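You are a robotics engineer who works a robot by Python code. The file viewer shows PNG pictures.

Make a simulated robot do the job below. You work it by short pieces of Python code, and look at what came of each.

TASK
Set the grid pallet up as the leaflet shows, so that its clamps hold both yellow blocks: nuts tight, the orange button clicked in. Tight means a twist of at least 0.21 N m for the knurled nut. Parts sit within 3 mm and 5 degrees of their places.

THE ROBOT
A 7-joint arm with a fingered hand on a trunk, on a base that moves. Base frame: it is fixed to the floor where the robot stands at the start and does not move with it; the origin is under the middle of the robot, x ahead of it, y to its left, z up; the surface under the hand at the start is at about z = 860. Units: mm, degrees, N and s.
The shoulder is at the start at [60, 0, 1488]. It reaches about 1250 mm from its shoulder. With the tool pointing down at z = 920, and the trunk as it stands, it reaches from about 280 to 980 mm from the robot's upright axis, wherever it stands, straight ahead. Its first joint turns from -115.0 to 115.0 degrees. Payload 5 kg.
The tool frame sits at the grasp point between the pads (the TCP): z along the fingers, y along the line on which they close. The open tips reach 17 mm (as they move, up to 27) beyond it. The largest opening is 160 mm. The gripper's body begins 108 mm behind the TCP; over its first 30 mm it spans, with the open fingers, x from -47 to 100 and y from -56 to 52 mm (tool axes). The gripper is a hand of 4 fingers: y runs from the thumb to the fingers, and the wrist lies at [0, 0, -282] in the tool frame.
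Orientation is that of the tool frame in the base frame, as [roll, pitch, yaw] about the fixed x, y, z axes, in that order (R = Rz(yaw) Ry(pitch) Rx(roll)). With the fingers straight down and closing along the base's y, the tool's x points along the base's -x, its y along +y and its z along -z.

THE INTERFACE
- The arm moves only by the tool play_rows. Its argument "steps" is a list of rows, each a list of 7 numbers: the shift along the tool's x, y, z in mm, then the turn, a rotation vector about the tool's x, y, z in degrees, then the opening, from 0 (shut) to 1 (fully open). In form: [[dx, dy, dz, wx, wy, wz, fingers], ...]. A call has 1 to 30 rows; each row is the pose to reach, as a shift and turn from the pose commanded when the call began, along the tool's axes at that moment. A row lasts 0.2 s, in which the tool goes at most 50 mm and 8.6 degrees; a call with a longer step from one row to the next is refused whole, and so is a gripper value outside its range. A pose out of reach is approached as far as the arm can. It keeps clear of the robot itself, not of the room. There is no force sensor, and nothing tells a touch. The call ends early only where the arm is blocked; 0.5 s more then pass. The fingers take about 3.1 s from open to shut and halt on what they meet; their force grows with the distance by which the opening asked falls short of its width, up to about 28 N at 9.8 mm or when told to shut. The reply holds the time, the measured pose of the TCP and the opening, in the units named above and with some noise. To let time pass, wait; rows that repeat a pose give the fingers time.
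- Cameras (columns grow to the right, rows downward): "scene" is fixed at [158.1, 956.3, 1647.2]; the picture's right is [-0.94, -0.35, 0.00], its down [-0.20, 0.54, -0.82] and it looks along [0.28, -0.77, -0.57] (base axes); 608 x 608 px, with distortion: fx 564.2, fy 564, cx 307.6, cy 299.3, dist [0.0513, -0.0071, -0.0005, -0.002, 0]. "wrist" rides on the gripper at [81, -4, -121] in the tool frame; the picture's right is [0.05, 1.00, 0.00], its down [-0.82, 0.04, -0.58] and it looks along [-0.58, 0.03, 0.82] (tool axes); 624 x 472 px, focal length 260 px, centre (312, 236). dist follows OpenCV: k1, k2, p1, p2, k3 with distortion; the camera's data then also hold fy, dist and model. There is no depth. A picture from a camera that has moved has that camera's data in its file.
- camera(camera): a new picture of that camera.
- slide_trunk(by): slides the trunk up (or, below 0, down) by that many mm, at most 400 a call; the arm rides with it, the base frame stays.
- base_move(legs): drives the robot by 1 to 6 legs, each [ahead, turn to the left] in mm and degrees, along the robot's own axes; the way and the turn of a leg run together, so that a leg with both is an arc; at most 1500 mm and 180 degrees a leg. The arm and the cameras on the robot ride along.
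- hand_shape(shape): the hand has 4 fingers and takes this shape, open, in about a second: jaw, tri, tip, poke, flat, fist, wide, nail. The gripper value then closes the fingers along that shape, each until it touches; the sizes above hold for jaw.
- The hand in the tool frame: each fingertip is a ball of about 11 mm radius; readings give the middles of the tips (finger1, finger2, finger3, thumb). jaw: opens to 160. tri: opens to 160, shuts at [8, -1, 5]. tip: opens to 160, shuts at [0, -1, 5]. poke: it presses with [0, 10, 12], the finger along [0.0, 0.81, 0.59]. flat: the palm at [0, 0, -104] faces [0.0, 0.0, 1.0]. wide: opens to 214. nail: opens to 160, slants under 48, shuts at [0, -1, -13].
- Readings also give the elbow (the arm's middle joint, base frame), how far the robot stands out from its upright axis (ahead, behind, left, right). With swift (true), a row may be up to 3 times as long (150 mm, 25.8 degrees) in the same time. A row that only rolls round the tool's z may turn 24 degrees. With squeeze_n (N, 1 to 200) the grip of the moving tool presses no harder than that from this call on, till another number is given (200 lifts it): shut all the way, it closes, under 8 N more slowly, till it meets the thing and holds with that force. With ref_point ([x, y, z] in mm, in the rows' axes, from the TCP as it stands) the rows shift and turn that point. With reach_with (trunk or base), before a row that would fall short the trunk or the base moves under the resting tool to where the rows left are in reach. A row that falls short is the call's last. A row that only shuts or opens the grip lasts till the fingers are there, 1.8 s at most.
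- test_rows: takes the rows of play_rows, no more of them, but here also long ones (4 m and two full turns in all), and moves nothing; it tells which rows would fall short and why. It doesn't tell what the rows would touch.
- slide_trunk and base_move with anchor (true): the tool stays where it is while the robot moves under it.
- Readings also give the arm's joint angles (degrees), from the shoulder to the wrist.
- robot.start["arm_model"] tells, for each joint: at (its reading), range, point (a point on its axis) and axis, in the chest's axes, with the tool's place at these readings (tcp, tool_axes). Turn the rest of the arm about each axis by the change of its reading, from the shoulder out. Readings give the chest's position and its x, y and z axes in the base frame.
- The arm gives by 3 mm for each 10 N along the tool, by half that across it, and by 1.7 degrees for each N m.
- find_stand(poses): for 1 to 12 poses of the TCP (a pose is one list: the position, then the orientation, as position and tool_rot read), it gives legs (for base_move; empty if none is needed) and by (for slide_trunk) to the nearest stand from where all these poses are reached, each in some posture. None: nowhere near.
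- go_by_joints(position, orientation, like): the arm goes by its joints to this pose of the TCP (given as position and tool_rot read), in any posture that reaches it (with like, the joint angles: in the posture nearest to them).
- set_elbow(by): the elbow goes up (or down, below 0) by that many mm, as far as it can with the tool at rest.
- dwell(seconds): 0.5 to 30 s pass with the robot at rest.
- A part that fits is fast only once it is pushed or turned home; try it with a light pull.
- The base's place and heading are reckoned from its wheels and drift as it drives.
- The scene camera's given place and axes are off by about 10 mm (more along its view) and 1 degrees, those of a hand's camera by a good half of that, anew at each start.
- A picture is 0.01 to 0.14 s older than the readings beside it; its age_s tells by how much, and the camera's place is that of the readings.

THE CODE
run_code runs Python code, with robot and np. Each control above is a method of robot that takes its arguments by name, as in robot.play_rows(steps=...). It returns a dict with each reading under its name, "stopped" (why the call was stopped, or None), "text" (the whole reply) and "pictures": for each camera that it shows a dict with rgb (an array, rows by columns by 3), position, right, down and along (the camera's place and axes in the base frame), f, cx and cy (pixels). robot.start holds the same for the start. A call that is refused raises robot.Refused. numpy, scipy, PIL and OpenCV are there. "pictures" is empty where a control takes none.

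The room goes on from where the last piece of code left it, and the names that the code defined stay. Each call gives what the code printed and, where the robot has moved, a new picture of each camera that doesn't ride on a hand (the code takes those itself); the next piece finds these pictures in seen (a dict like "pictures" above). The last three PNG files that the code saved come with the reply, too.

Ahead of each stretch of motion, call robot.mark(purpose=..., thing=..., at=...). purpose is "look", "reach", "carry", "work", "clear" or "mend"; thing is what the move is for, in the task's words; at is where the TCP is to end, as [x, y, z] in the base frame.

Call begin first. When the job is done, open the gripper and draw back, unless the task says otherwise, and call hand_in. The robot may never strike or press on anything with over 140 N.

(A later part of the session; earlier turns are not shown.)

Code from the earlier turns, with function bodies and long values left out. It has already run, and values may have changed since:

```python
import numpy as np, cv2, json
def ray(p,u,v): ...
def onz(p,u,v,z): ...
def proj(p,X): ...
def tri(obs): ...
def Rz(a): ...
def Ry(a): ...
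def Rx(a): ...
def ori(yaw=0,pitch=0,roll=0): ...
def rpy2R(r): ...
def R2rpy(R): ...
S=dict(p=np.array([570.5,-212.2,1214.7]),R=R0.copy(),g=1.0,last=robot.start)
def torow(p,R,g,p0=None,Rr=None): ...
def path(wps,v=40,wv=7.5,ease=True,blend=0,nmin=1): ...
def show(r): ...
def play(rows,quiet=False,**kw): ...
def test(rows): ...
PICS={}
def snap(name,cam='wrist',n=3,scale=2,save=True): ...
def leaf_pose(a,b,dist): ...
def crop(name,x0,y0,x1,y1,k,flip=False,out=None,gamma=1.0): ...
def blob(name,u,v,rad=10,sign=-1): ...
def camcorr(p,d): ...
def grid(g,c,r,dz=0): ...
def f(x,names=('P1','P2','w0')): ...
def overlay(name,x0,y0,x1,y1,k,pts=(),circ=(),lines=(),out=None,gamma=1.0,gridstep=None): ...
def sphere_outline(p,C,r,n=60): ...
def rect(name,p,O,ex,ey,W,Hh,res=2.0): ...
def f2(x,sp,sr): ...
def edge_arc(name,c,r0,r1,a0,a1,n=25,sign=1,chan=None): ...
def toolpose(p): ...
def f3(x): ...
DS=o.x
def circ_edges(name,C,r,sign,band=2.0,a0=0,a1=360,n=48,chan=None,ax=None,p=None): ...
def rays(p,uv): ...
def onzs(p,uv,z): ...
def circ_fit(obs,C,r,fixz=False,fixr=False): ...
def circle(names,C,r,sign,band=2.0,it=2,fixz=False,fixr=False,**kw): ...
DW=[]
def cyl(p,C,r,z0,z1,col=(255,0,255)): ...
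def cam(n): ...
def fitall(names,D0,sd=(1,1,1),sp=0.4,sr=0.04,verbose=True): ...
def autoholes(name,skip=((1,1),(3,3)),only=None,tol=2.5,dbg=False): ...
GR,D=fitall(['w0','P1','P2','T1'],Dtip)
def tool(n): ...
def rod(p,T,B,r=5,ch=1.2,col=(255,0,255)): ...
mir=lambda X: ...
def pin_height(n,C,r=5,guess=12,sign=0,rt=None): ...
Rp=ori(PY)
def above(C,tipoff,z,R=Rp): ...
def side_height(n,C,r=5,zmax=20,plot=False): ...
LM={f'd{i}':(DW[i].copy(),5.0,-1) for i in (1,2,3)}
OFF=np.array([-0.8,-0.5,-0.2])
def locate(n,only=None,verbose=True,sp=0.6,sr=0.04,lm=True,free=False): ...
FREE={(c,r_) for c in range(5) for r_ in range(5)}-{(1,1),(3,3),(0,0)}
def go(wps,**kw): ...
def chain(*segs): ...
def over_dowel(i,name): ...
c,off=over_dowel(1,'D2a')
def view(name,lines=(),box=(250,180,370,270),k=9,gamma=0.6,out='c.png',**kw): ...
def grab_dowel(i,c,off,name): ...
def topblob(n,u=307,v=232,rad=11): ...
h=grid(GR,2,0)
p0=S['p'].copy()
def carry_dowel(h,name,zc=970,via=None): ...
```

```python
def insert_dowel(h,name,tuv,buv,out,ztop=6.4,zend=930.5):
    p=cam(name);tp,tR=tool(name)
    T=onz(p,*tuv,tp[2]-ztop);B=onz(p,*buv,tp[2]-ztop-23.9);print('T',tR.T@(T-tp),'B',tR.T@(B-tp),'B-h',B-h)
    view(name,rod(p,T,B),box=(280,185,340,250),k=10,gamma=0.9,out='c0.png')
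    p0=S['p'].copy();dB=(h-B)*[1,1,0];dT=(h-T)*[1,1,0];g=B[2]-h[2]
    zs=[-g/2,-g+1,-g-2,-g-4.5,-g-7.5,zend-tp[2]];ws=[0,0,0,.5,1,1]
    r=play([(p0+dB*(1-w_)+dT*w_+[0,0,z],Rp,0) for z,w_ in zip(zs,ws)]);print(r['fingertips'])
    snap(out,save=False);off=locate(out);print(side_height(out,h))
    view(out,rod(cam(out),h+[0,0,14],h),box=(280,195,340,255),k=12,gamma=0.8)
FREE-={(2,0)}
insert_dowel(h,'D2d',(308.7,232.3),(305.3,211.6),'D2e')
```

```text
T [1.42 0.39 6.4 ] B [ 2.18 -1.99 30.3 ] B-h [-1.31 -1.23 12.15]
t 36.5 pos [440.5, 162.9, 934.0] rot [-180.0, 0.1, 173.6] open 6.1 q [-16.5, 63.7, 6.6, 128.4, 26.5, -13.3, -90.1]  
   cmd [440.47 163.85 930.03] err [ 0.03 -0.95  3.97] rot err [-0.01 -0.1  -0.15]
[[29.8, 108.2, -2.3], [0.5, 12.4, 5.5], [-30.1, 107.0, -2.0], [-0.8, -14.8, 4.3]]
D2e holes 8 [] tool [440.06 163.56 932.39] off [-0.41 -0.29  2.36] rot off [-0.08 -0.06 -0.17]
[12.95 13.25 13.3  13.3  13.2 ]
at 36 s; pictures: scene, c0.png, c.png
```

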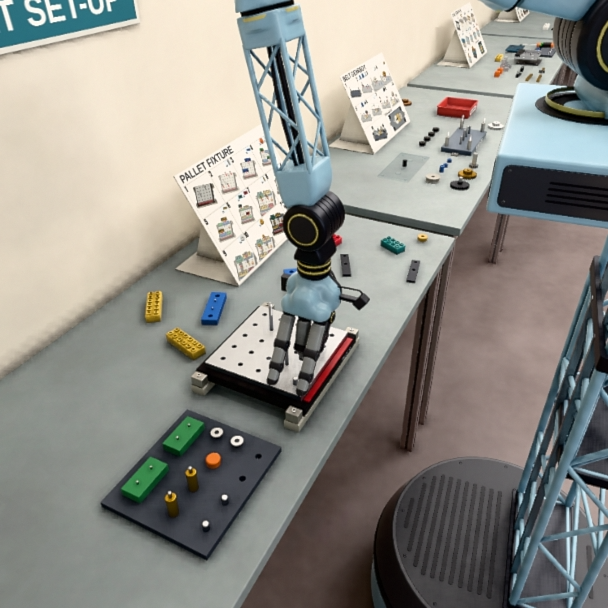

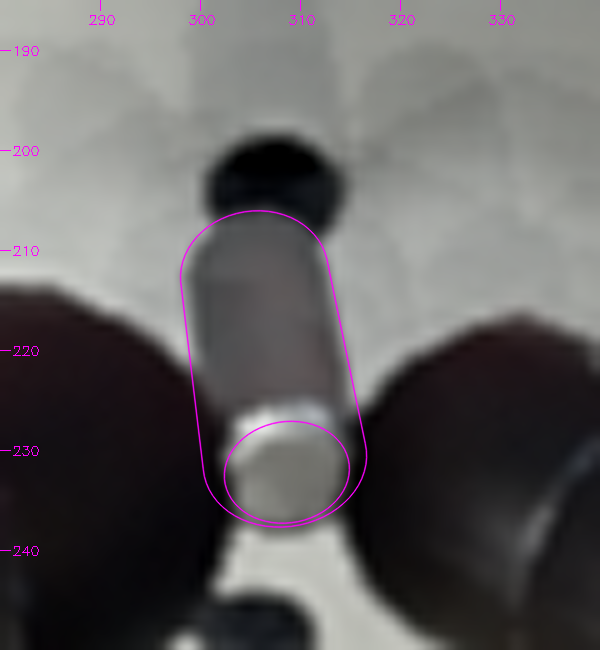

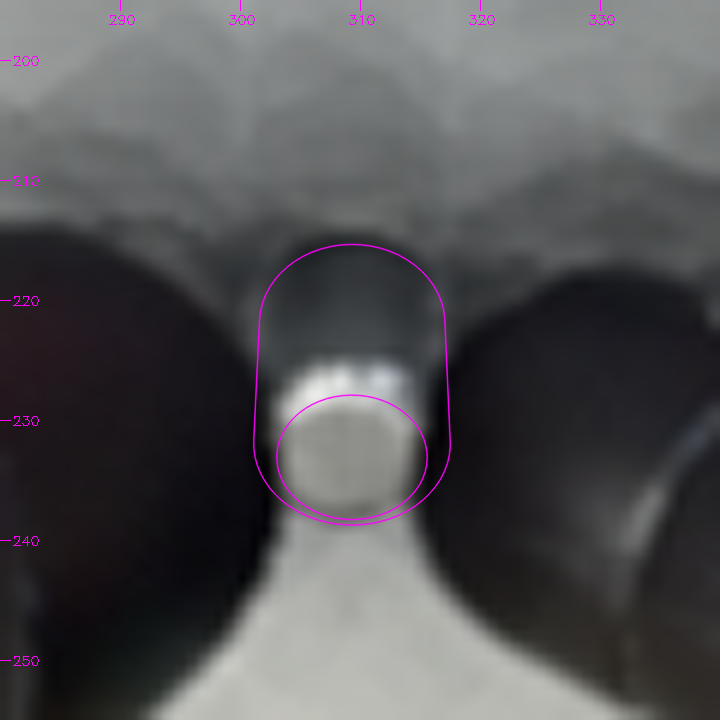

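```python
def press_dowel(h,name,zlow=929):
    p0=S['p'].copy();off=tool(name)[0]-PICS[name]['cp']
    q=above(h,[0.3,-1.5,0],950)-off*[1,1,0]
    robot.mark(purpose='work',thing='dowel',at=np.r_[q[:2],941].tolist())
    z=lambda z_:np.r_[q[:2],z_]
    rows=[(p0+[0,0,2],Rp,16/160),(np.r_[p0[:2],940],Rp,16/160),(z(949),Rp,16/160),(z(950),Rp,0.05),(z(950),Rp,0),(z(946),Rp,0),(z(941),Rp,0),(z(937),Rp,0),(z(933),Rp,0),(z(zlow),Rp,0)]
    r=play(rows,squeeze_n=25);print(r['fingertips'])
    snap(name+'p',save=False);locate(name+'p')
    view(name+'p',rod(cam(name+'p'),h+[0,0,14],h),box=(280,195,340,255),k=10,gamma=0.7,out='c0.png')
    robot.mark(purpose='clear',thing='dowel',at=z(968).tolist())
    r=play([(z(940),Rp,0.0),(z(954),Rp,0.05),(z(968),Rp,22/160)])
    snap(name+'q',save=False);locate(name+'q');pin_height(name+'q',h);print(side_height(name+'q',h))
press_dowel(h,'D2e')
```

```text
t 39.4 pos [439.6, 167.0, 939.3] rot [179.9, 0.2, 173.6] open 0.0 q [-16.9, 62.8, 6.4, 128.9, 26.1, -12.9, -89.3]  
   cmd [440.21 166.17 929.  ] err [-0.61  0.83 10.3 ] rot err [ 0.08 -0.21 -0.15]
[[30.2, 106.0, -0.3], [-0.5, 7.0, 5.1], [-29.9, 99.8, 2.6], [0.3, -9.9, 3.5]]
D2ep holes 7 [] tool [439.83 165.74 939.44] off [-0.38 -0.43 10.44] rot off [ 0.04 -0.15 -0.16]
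t 40.5 pos [439.1, 165.0, 968.2] rot [179.9, 0.0, 173.7] open 19.4 q [-17.6, 58.8, 5.8, 131.2, 26.1, -11.0, -88.7]  
   cmd [440.21 166.17 968.  ] err [-1.11 -1.17  0.2 ] rot err [ 0.1  -0.01 -0.05]
D2eq holes 13 ['w1'] tool [439.31 165.56 968.69] off [-0.9  -0.61  0.69] rot off [-0.01 -0.19 -0.13]
[13.25 13.35 13.9  14.05 14.1 ]
at 40 s; pictures: scene, c0.png, c.png
```

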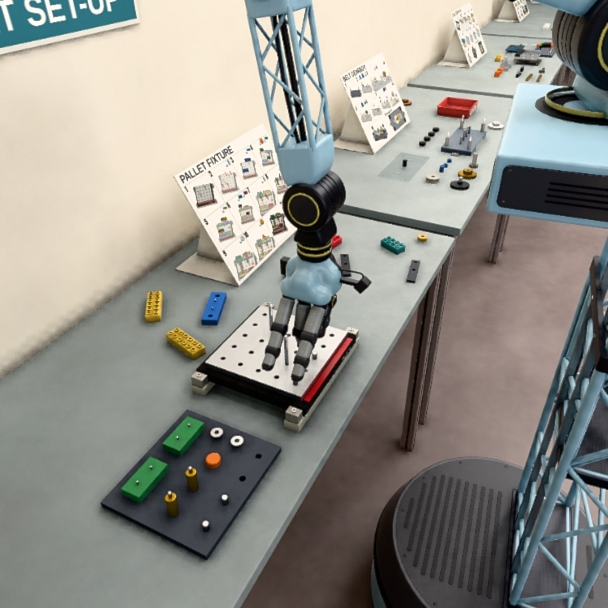

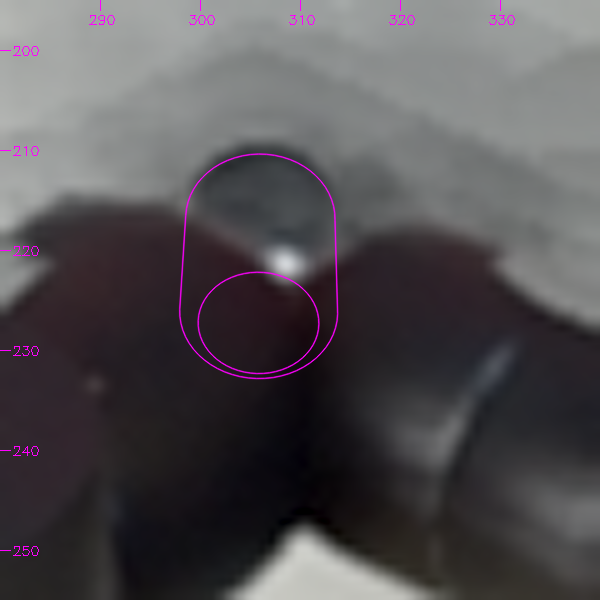

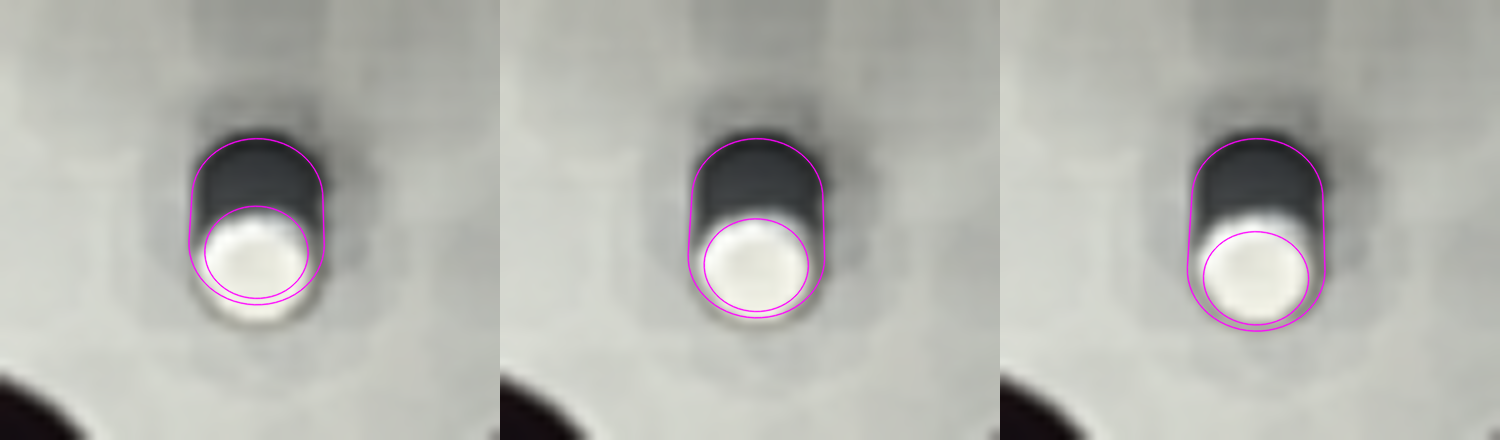

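```python
def over_dowel(i,name,via=()):
    t=above(DW[i],[0,0,0],908)-OFF
    robot.mark(purpose='reach',thing='dowel',at=np.r_[t[:2],890].tolist())
    go([(np.array(v_,float),Rp,22/160) for v_ in via]+[(np.r_[t[:2]+[0,-25],955],Rp,22/160),(np.r_[t[:2],930],Rp,22/160),(t,Rp,22/160)],v=34,blend=0.8)
    snap(name,save=False);off=locate(name,free=True)
    c=circle([name],DW[i],5,-1,fixz=True);print('dowel',c,c[0]-DW[i])
    return c[0],off
def grab_dowel(i,c,off,name):
    t=above(c,[0.8,-0.3,0],889.7)-off*[1,1,0.5]
    LM.pop(f'd{i}',None)
    rows=path([(t,Rp,20/160)],v=8)+[(t,Rp,0)]
    r=play(rows,squeeze_n=10);print(r['fingertips'])
    snap(name,save=False);locate(name)
    p=cam(name);view(name,cyl(p,c,5,870,882.3),k=6,out='c0.png')
c,off=over_dowel(2,'D3a',via=[(447,260,972)])
assert np.linalg.norm(c-DW[2])<1.2
grab_dowel(2,c,off,'D3b')
```

```text
t 43.4 pos [468.1, 489.1, 907.8] rot [-180.0, 0.0, 173.7] open 22.0 q [-60.7, 70.2, -13.4, 96.6, 43.5, 18.6, -69.6]  
   cmd [470.1  488.27 908.2 ] err [-2.    0.83 -0.4 ] rot err [-0.    0.   -0.05]
D3a holes 1 ['d2'] tool [468.43 488.91 907.72] off [-1.67  0.64 -0.48] rot off [-0.08 -0.   -0.1 ]
dowel (array([469.54, 487.48, 882.81]), np.float64(4.633414907521838), 0.32462308217129615) [ 0.24 -0.29  0.  ]
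t 45.8 pos [471.0, 488.1, 891.5] rot [179.9, 0.0, 173.7] open 6.0 q [-59.7, 72.0, -12.5, 95.4, 43.4, 17.5, -69.9]  
   cmd [472.04 487.05 889.94] err [-1.04  1.05  1.56] rot err [ 0.1  -0.01 -0.05]
[[29.7, 112.6, -6.4], [0.2, 12.1, 6.4], [-30.4, 113.1, -5.4], [-0.5, -14.7, 4.1]]
D3b holes 0 [] tool [470.22 486.42 889.62] off [-1.82 -0.62 -0.32] rot off [ 0.   -0.01 -0.14]
at 46 s; pictures: scene, c0.png
```

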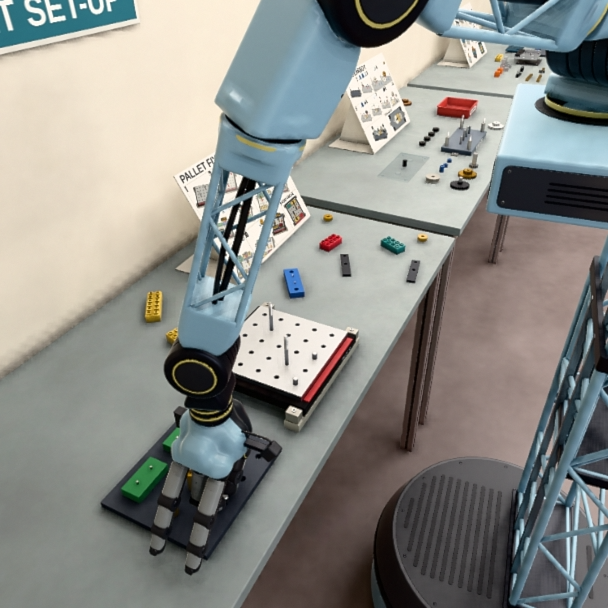

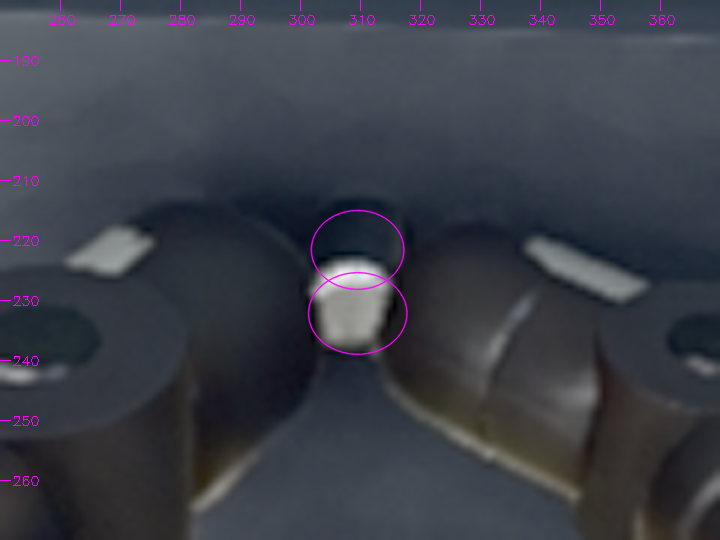

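```python
h=grid(GR,2,4)
robot.mark(purpose='carry',thing='dowel',at=np.r_[h[:2],932].tolist())
p0=S['p'].copy()
r=play([(p0+[0,0,3],Rp,0),(p0+[0,0,8],Rp,0)]);snap('D3c',save=False);print(r['fingertips'])
print(topblob('D3b'),topblob('D3c'))
view('D3b',box=(280,200,340,255),k=12,out='c0.png');view('D3c',box=(280,200,340,255),k=12)
```

```text
t 46.7 pos [472.3, 486.6, 897.2] rot [179.9, 0.0, 173.7] open 5.8 q [-59.7, 71.2, -12.6, 96.0, 43.2, 17.7, -69.8]  
   cmd [472.04 487.05 897.94] err [ 0.26 -0.45 -0.74] rot err [ 0.1  -0.01 -0.05]
[[29.8, 102.6, 0.9], [0.1, 12.4, 6.1], [-29.9, 101.6, 1.2], [0.4, -16.1, 4.2]]
[308.93 227.48  51.  ] [308.03 226.24  38.  ]
at 47 s; pictures: scene, c0.png, c.png
```

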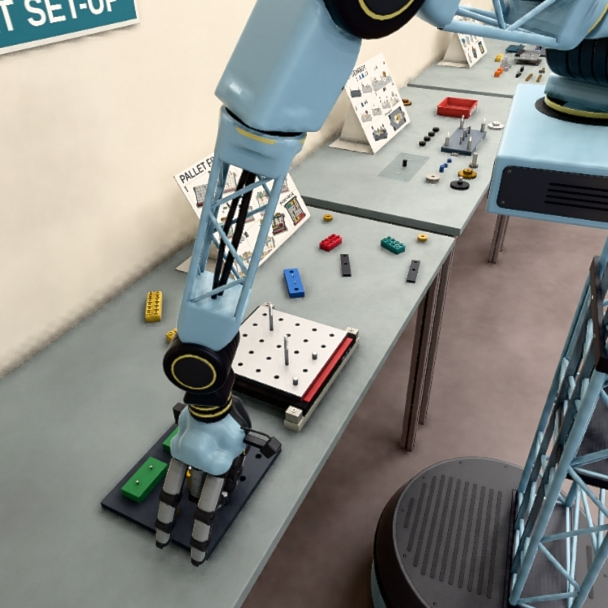

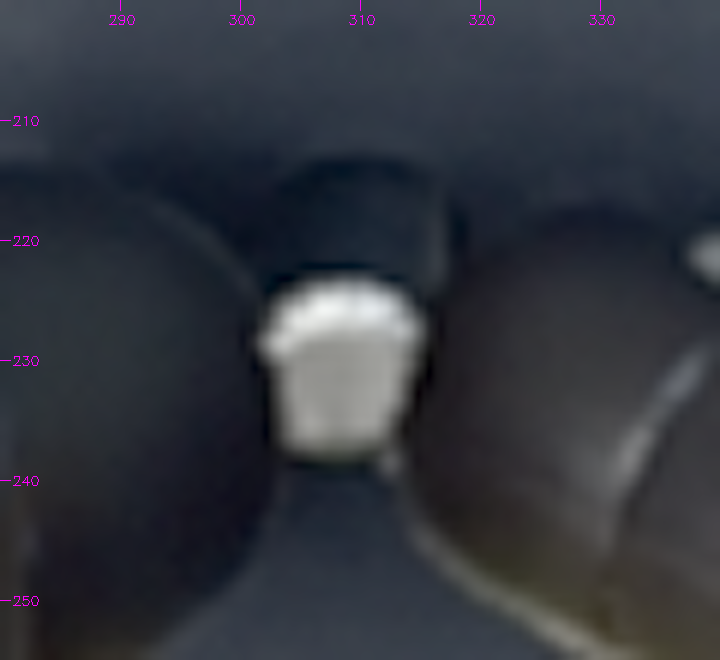

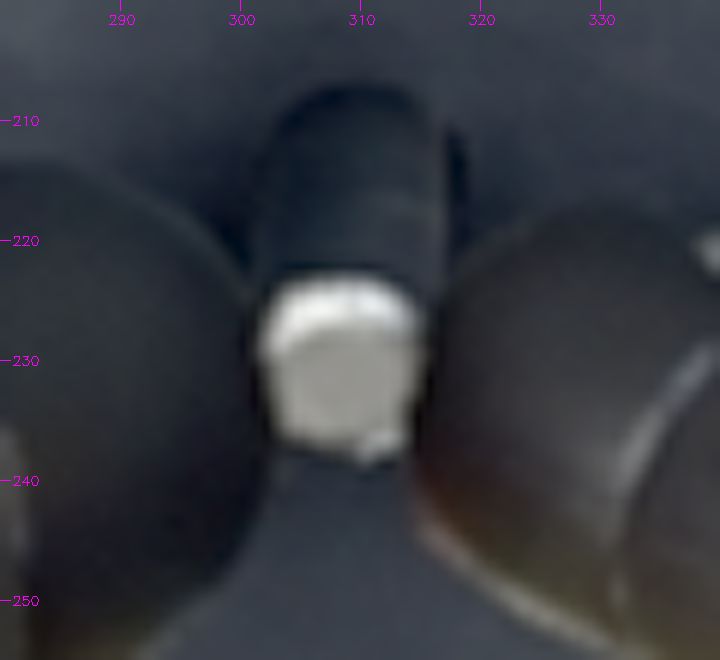

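```python
def carry_dowel(h,name,zc=972,via=None):
    p0=S['p'].copy();t=np.r_[h[:2]-OFF[:2]+[1.2,0],954]
    wp=[(np.r_[p0[:2],zc-10],Rp,0)]+([(np.array(v_,float),Rp,0) for v_ in via] if via else [])+[(np.r_[t[:2]+[0,0],zc-2],Rp,0),(t,Rp,0)]
    rows=chain(([(p0+[0,0,9],Rp,0)],None),(wp,dict(v=30,blend=0.8)))
    r=play(rows);print(r['fingertips'])
    snap(name,save=False);off=locate(name)
    view(name,cyl(cam(name),h,5,912,912),box=(280,185,340,250),k=16,gamma=0.9)
carry_dowel(h,'D3d',via=[(590,230,975)])
```

```text
t 50.6 pos [598.4, 147.6, 953.8] rot [179.9, 0.0, 173.7] open 5.7 q [-19.6, 61.7, -4.9, 111.4, 32.9, 8.3, -99.1]  
   cmd [600.41 147.69 954.  ] err [-2.01 -0.09 -0.2 ] rot err [ 0.1  -0.01 -0.05]
[[29.8, 102.6, 0.9], [0.1, 12.4, 6.1], [-29.9, 101.6, 1.2], [0.4, -16.1, 4.2]]
D3d holes 13 [] tool [599.13 147.62 953.94] off [-1.28 -0.07 -0.06] rot off [ 0.08 -0.02 -0.09]
at 51 s; pictures: scene, c.png
```

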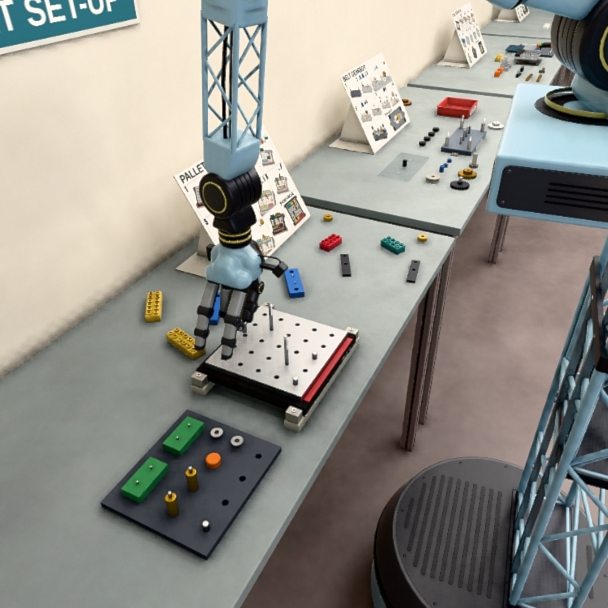

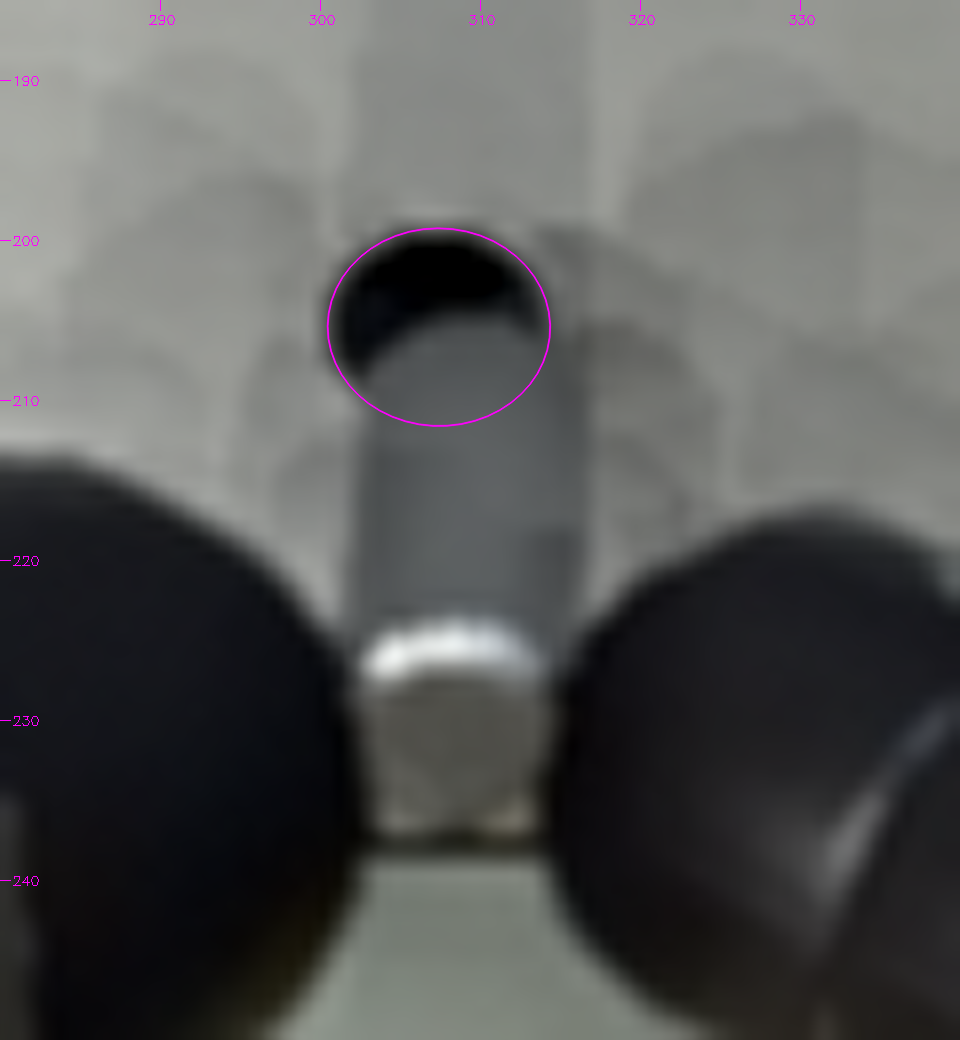

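```python
FREE-={(2,4)}
insert_dowel(h,'D3d',(308.4,231.1),(309.8,210.4),'D3e')
tp,_=tool('D3e');assert tp[2]<933.3
def press_dowel(h,name,zlow=934,nxt=None):
    p0=S['p'].copy();off=tool(name)[0]-PICS[name]['cp']
    q=above(h,[0.3,-1.0,0],950)-off*[1,1,0]
    robot.mark(purpose='work',thing='dowel',at=np.r_[q[:2],941].tolist())
    z=lambda z_:np.r_[q[:2],z_]
    rows=[(p0+[0,0,2],Rp,16/160),(np.r_[p0[:2],941],Rp,16/160),(z(949),Rp,14/160),(z(950),Rp,0),(z(944),Rp,0),(z(938),Rp,0),(z(zlow),Rp,0)]
    r=play(rows,squeeze_n=25)
    robot.mark(purpose='clear',thing='dowel',at=z(968).tolist())
    r=play([(z(942),Rp,0.0),(z(955),Rp,0.05),(z(968),Rp,22/160)])
    snap(name+'q',save=False);locate(name+'q');pin_height(name+'q',h);print(side_height(name+'q',h))
press_dowel(h,'D3e')
```

```text
T [2.3  0.16 6.4 ] B [ 3.24  1.01 30.3 ] B-h [-2.38  1.83 11.62]
t 52.3 pos [602.2, 147.5, 932.0] rot [179.9, 0.0, 173.7] open 0.0 q [-18.8, 64.1, -4.2, 109.7, 32.5, 7.3, -99.0]  
   cmd [601.95 146.84 930.56] err [0.25 0.66 1.44] rot err [ 0.1  -0.01 -0.05]
[[30.2, 124.2, -14.2], [0.8, 8.8, 6.4], [-30.5, 123.9, -15.4], [-0.1, -12.2, 4.0]]
D3e holes 10 [] tool [601.48 146.36 932.83] off [-0.47 -0.48  2.27] rot off [ 0.03 -0.07 -0.12]
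[10.75 13.2  16.65 15.75 12.9 ]
t 54.2 pos [599.1, 149.4, 934.0] rot [179.9, 0.0, 173.7] open 0.0 q [-18.9, 63.8, -4.0, 110.2, 31.9, 7.0, -98.2]  
   cmd [599.29 148.63 934.  ] err [-0.19  0.77  0.  ] rot err [ 0.1  -0.01 -0.05]
t 55.3 pos [599.3, 147.2, 968.8] rot [179.8, 0.0, 173.7] open 20.8 q [-19.6, 60.1, -5.1, 112.4, 31.1, 8.8, -97.3]  
   cmd [599.29 148.63 968.  ] err [ 0.01 -1.43  0.8 ] rot err [ 0.2  -0.02 -0.05]
D3eq holes 13 [] tool [598.73 147.69 967.89] off [-0.56 -0.94 -0.11] rot off [ 0.04 -0.19 -0.12]
[16.8  15.75 13.65 14.5  13.55]
at 55 s; pictures: scene, c0.png, c.png
```

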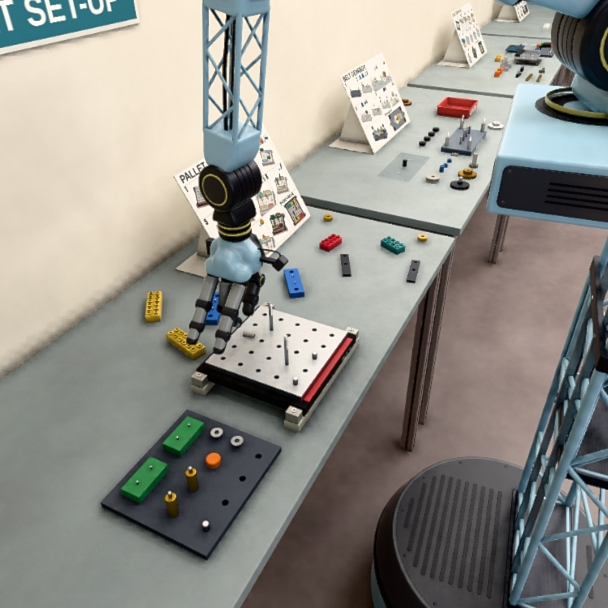

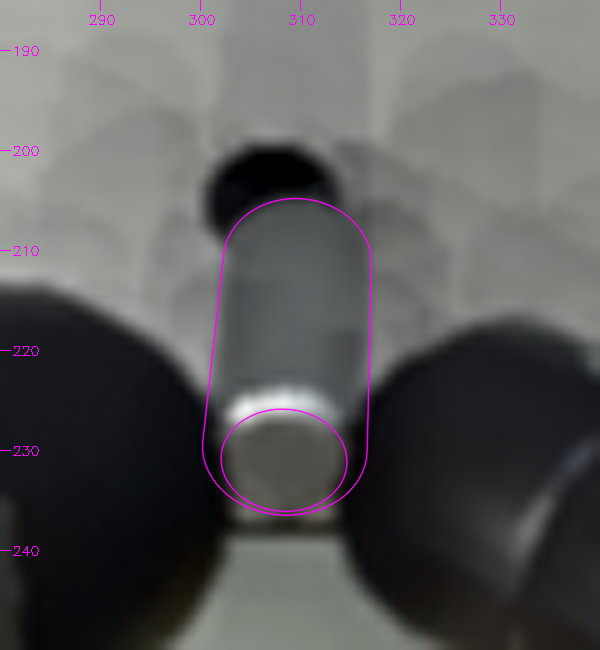

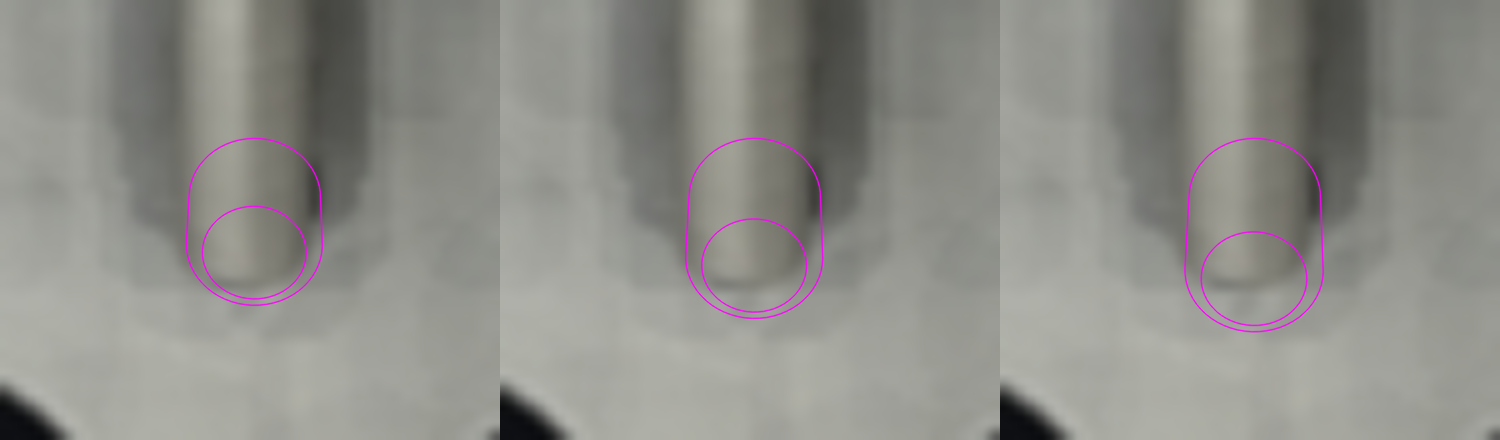

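```python
view('D3e',box=(250,150,370,270),k=8,gamma=0.8,out='c0.png')
view('D3eq',cyl(cam('D3eq'),h,5,912,912),box=(250,120,370,250),k=8,gamma=0.9,out='c1.png')
snap('sD3',cam='scene',n=6,save=False)
overlay('sD3',220,295,310,365,12,gridstep=10,out='c.png')
```

```text
at 55 s; pictures: c0.png, c1.png, c.png
```

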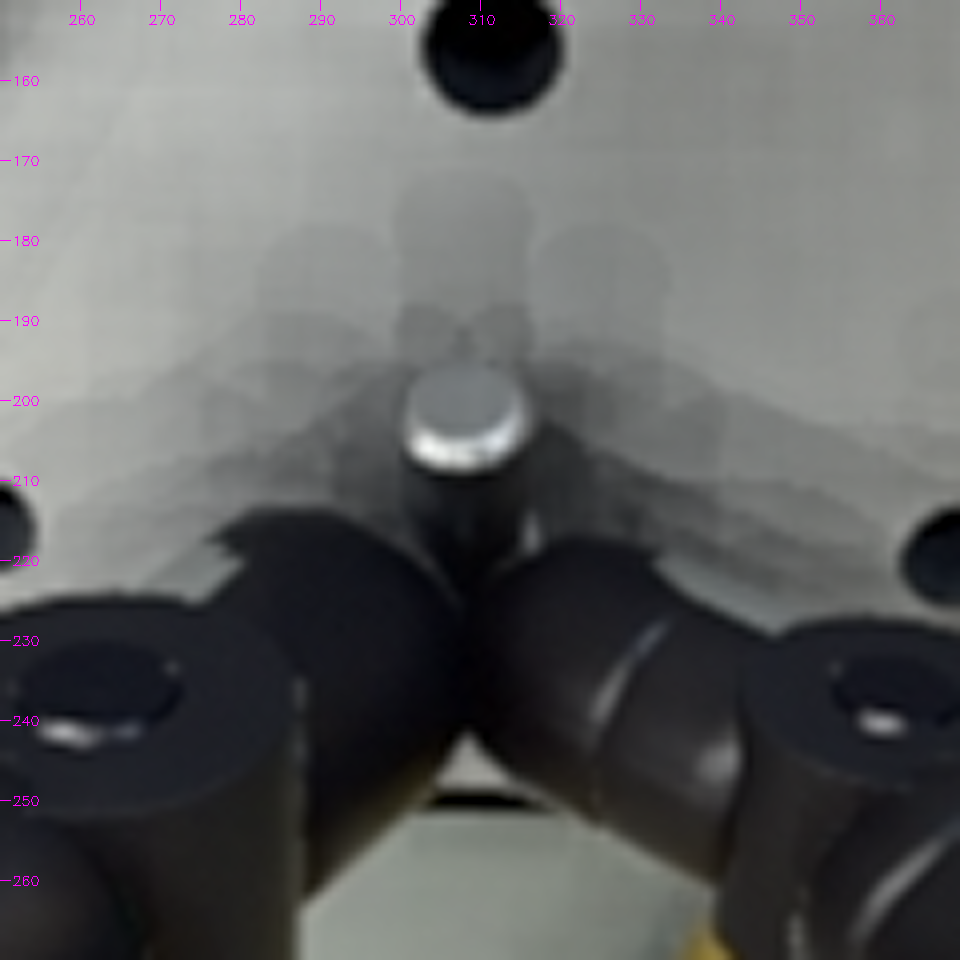

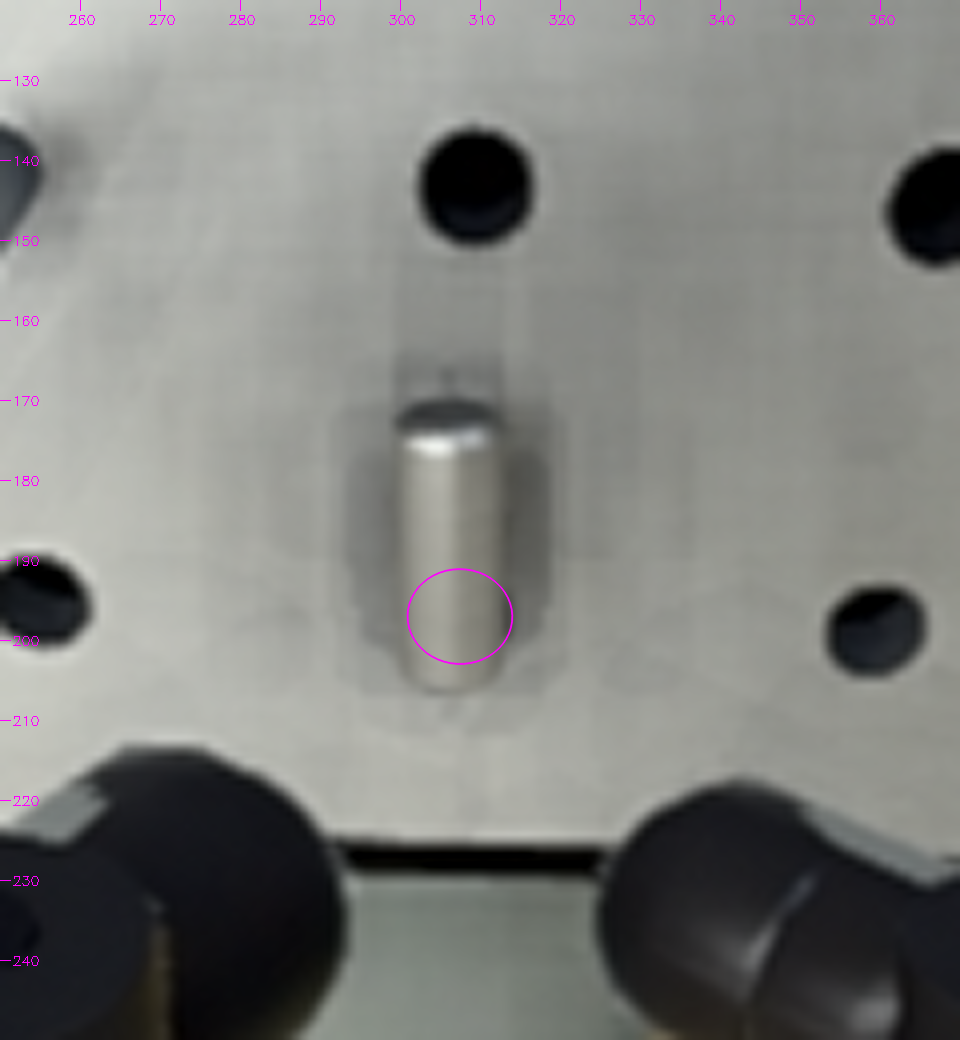

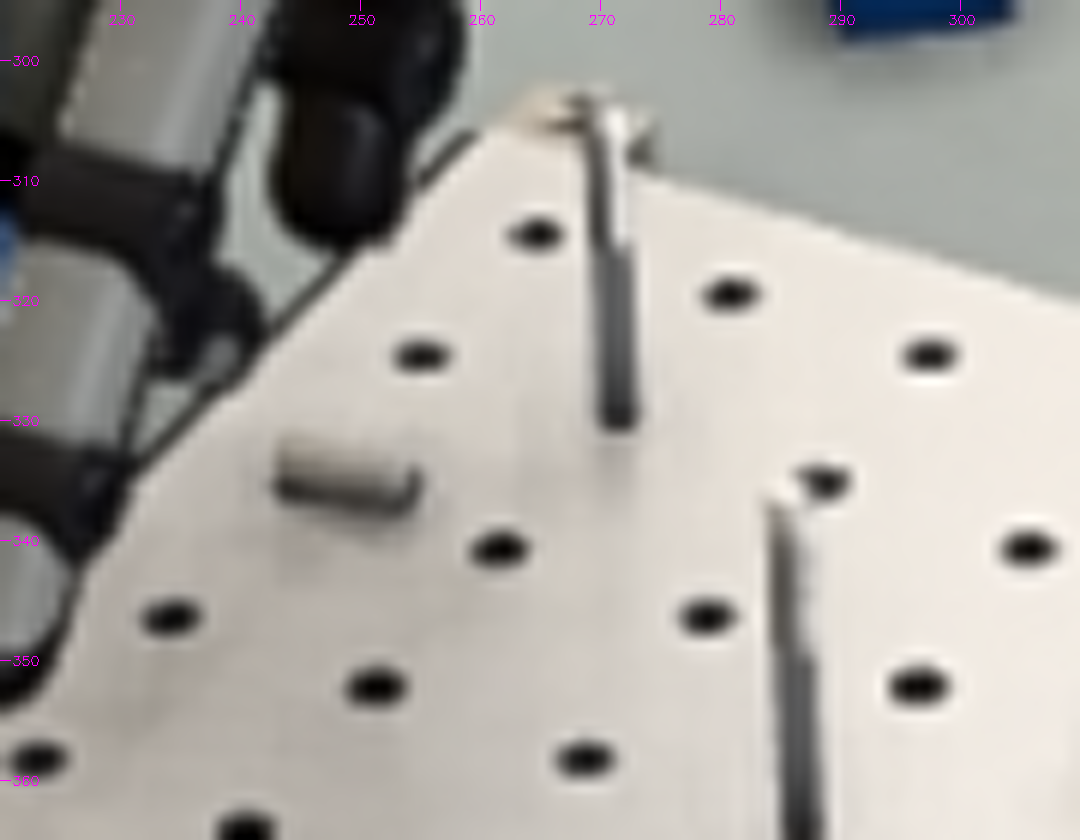

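```python
robot.mark(purpose='mend',thing='dowel',at=[590,148,920])
r=robot.hand_shape(shape='nail');S['last']=r;S['g']=1.0;print(r['fingertips'],r['opening'])
r=play([(S['p'],Rp,0.55),(S['p'],Rp,20/160),(S['p'],Rp,20/160)]);print(r['fingertips'])
snap('N1',n=5);locate('N1')
view('N1',box=(190,160,440,320),k=6,gamma=0.55)
```

```text
[[30.5, 124.2, -15.5], [0.2, 89.3, 7.1], [-29.4, 122.1, -12.4], [0.2, -90.2, 5.2]] 159.2
t 60.7 pos [599.3, 147.4, 968.5] rot [179.9, 0.0, 173.7] open 19.3 q [-19.7, 60.1, -5.1, 112.3, 31.1, 8.9, -97.3]  
   cmd [599.29 148.63 968.  ] err [ 0.01 -1.23  0.5 ] rot err [ 0.1  -0.01 -0.05]
[[30.2, 123.0, -13.2], [-0.4, 19.5, -11.6], [-29.4, 122.1, -12.4], [-0.1, -23.1, -14.2]]
N1 holes 13 [] tool [598.9  147.87 967.41] off [-0.4  -0.76 -0.59] rot off [-0.01 -0.13 -0.11]
at 61 s; pictures: scene, N1.png, c.png
```

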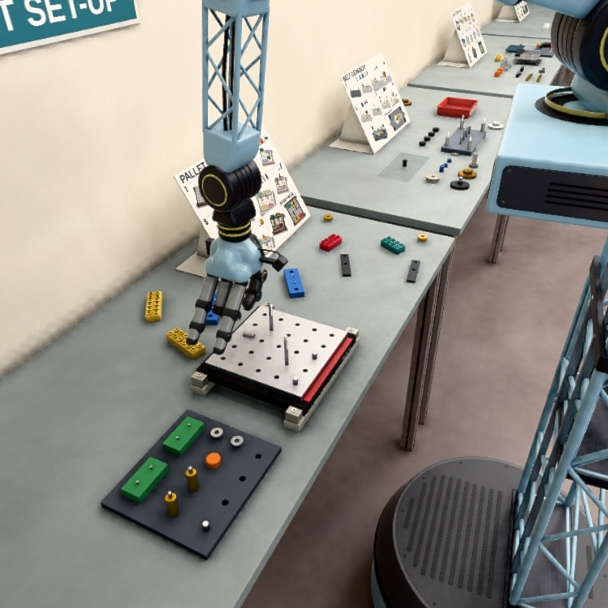

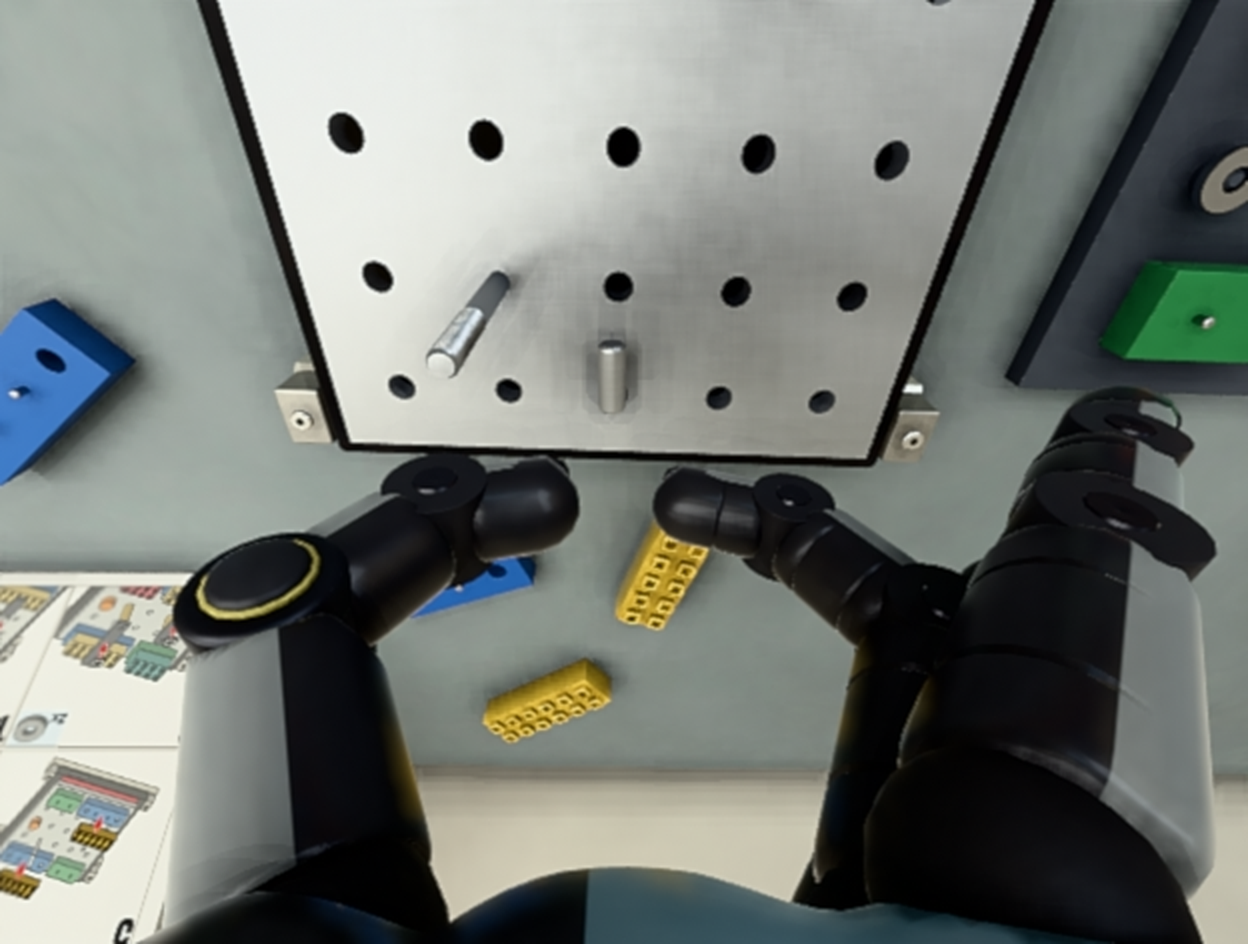

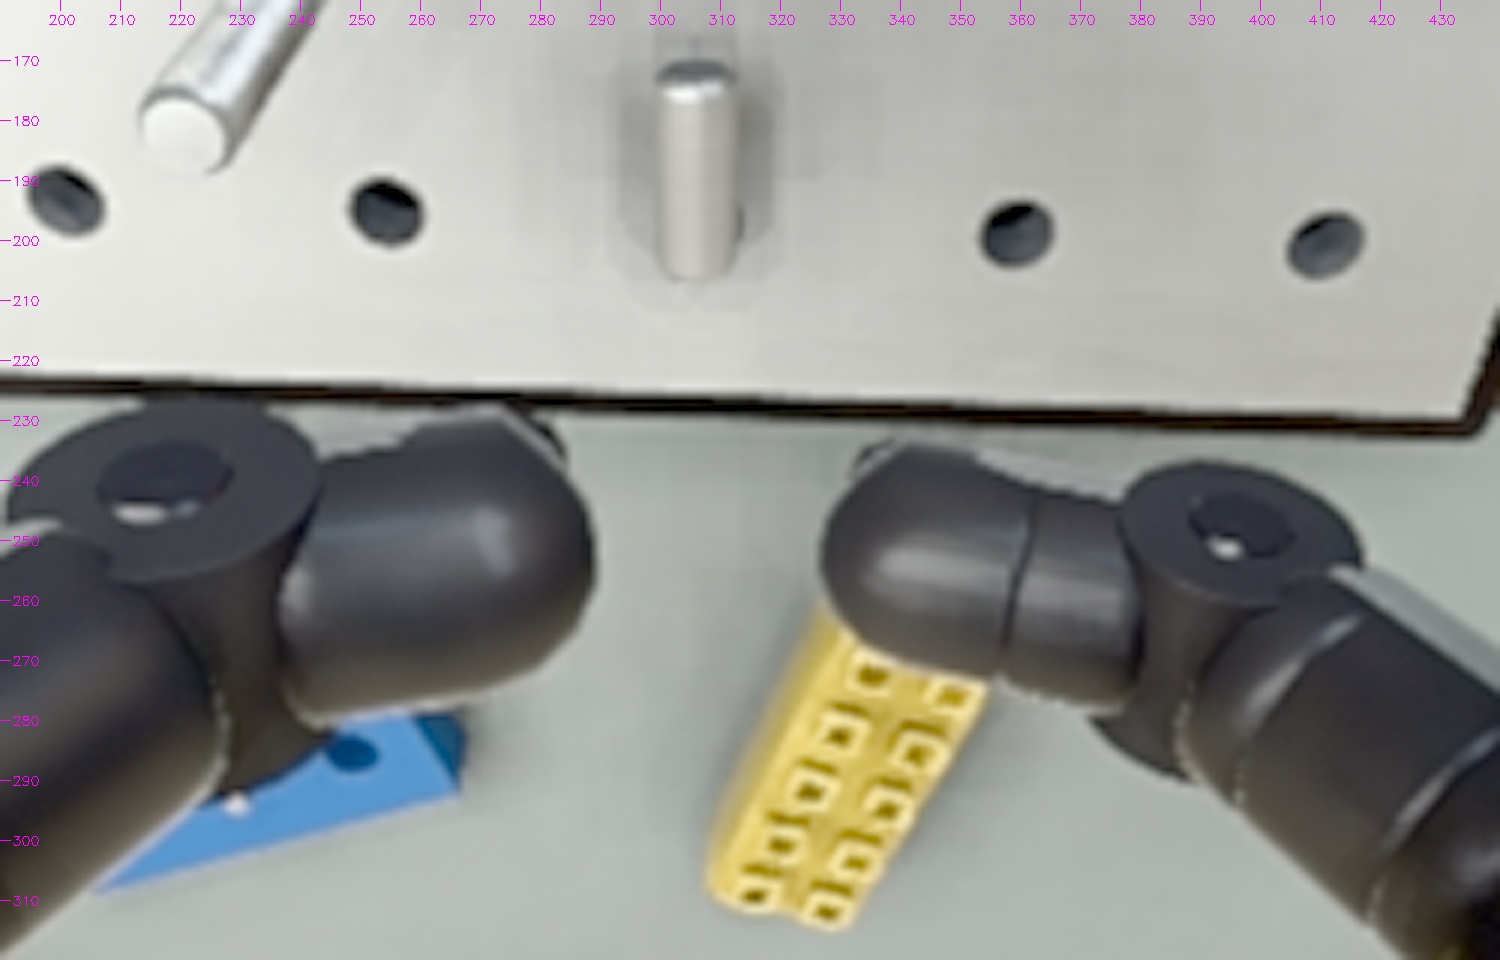

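```python
PR=Rz(GR[3]);PC=GR[:3].copy()
def topal(X): return PR.T@(np.array(X)-PC)   # x: back, y: left, z: above the plate
def frompal(x,y,z): return PC+PR@np.array([x,y,z],float)
p=cam('N1')
for uv in[(347,445),(872,458)]: print('plate corner',topal(onz(p,uv[0]/2,uv[1]/2,912)))
X,e_=tri([(p,912/2,440/2),(cam('P2'),611/2,541/2),(cam('T1'),434/2,716/2)]);print('clamp screw',topal(X),e_)
zc=X[2]
for uv in[(896,408),(940,410),(920,461),(884,460)]: print('clamp',topal(onz(p,uv[0]/2,uv[1]/2,zc-1)))
X,e_=tri([(cam('P2'),596/2,120/2),(cam('T1'),305/2,299/2)]);print('frame',topal(X),e_)
X,e_=tri([(cam('P2'),594/2,557/2),(p,879/2,465/2),(cam('P1'),893/2,402/2)]);print('frame',topal(X),e_)
A=onz(p,305.9,173.3,917);Bk=onz(p,305.9,201.5,917);print(topal(A),topal(Bk),np.linalg.norm(A-Bk))
def rod(p,T,B,r=5,ch=1.2,col=(255,0,255)):
    T=np.array(T,float);B=np.array(B,float);a=(T-B)/np.linalg.norm(T-B);e1=np.cross([0.01,1,0.02],a);e1/=np.linalg.norm(e1);e2=np.cross(a,e1)
    t=np.linspace(0,2*np.pi,60);cs=np.outer(np.cos(t),e1)+np.outer(np.sin(t),e2)
    P=np.vstack([T+cs*(r-ch),T-a*ch+cs*r,B+a*ch+cs*r,B+cs*(r-ch)])
    uv=proj(p,P).astype(np.float32);hl=cv2.convexHull(uv)[:,0]
    return [(np.vstack([hl,hl[:1]]),col),(proj(p,T+cs*(r-ch)),col)]
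A=onz(p,305.9,172.2,917);Bk=onz(p,305.9,203.3,917);print(topal(A),topal(Bk),np.linalg.norm(A-Bk))
view('N1',rod(p,A,Bk),box=(280,160,335,215),k=14,gamma=1)
ps=camcorr(PICS['sD3'],DS);overlay('sD3',235,322,265,348,24,lines=rod(ps,A,Bk),out='c0.png')
```

```text
plate corner [ 106.64 -107.2    -0.02]
plate corner [104.86 107.67  -0.02]
clamp screw [102.72 129.87 -12.67] [0.3, 0.7, 0.5]
clamp [ 88.37 118.15 -13.67]
clamp [ 88.58 137.05 -13.67]
clamp [114.32 138.15 -13.67]
clamp [114.39 121.74 -13.67]
frame [-119.01  118.7   -29.49] [0.0, 0.0]
frame [116.45 119.37 -12.16] [0.7, 0.3, 0.9]
[59.   -1.64  4.98] [81.01 -0.98  4.98] 22.018669551511895
[58.2  -1.66  4.98] [82.52 -0.94  4.98] 24.329361048396507
at 61 s; pictures: c.png, c0.png
```

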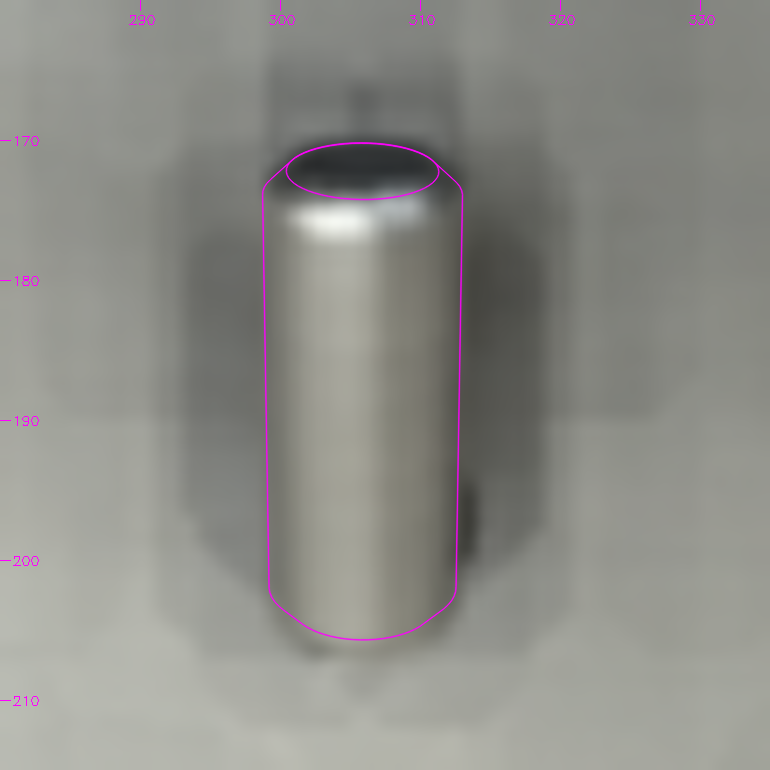

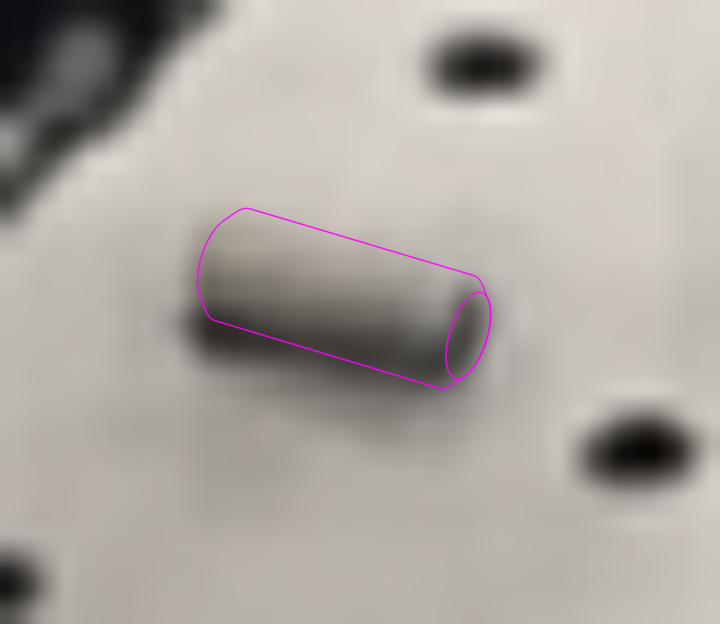

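```python
BC=np.array([0,-0.8,-13.])
def at_ball(X,R,pt=BC): return np.array(X,float)-R@pt
PY=GR[3]
Rk=ori(PY-180+1.7,10)
Ri=ori(PY-90,-80)
pk=at_ball(frompal(78.8,-1.05,13),Rk);pi_=at_ball(frompal(80,-80-8,14),Ri)
hov=pk+[0,0,25]
rows=path([(S['p']+[5,0,24],ori(PY-20),20/160),(S['p']+[12,0,28],ori(PY-100),20/160),(np.r_[hov[:2]+[5,0],985],ori(PY-165,8),20/160),(hov,Rk,20/160)],v=25,wv=8.2,blend=0.5)
print(len(rows))
r=robot.test_rows(steps=[torow(*x) for x in [rows[5],rows[12],rows[20],rows[-1],(pk,Rk,.1),(pk+[0,0,80],Rk,.1),(pk+[0,-60,90],ori(PY-135,-35),.1),(pi_+[0,0,50],Ri,.1),(pi_,Ri,.1)]]);print(r['text'])
```

```text
24
every row is in reach
fingertips at the last pose, as now bent (base frame): [[712.0, 51.0, 956.0], [609.0, 58.0, 926.0], [710.0, 42.0, 897.0], [566.0, 60.0, 927.0]]
at 61 s; pictures: scene
```

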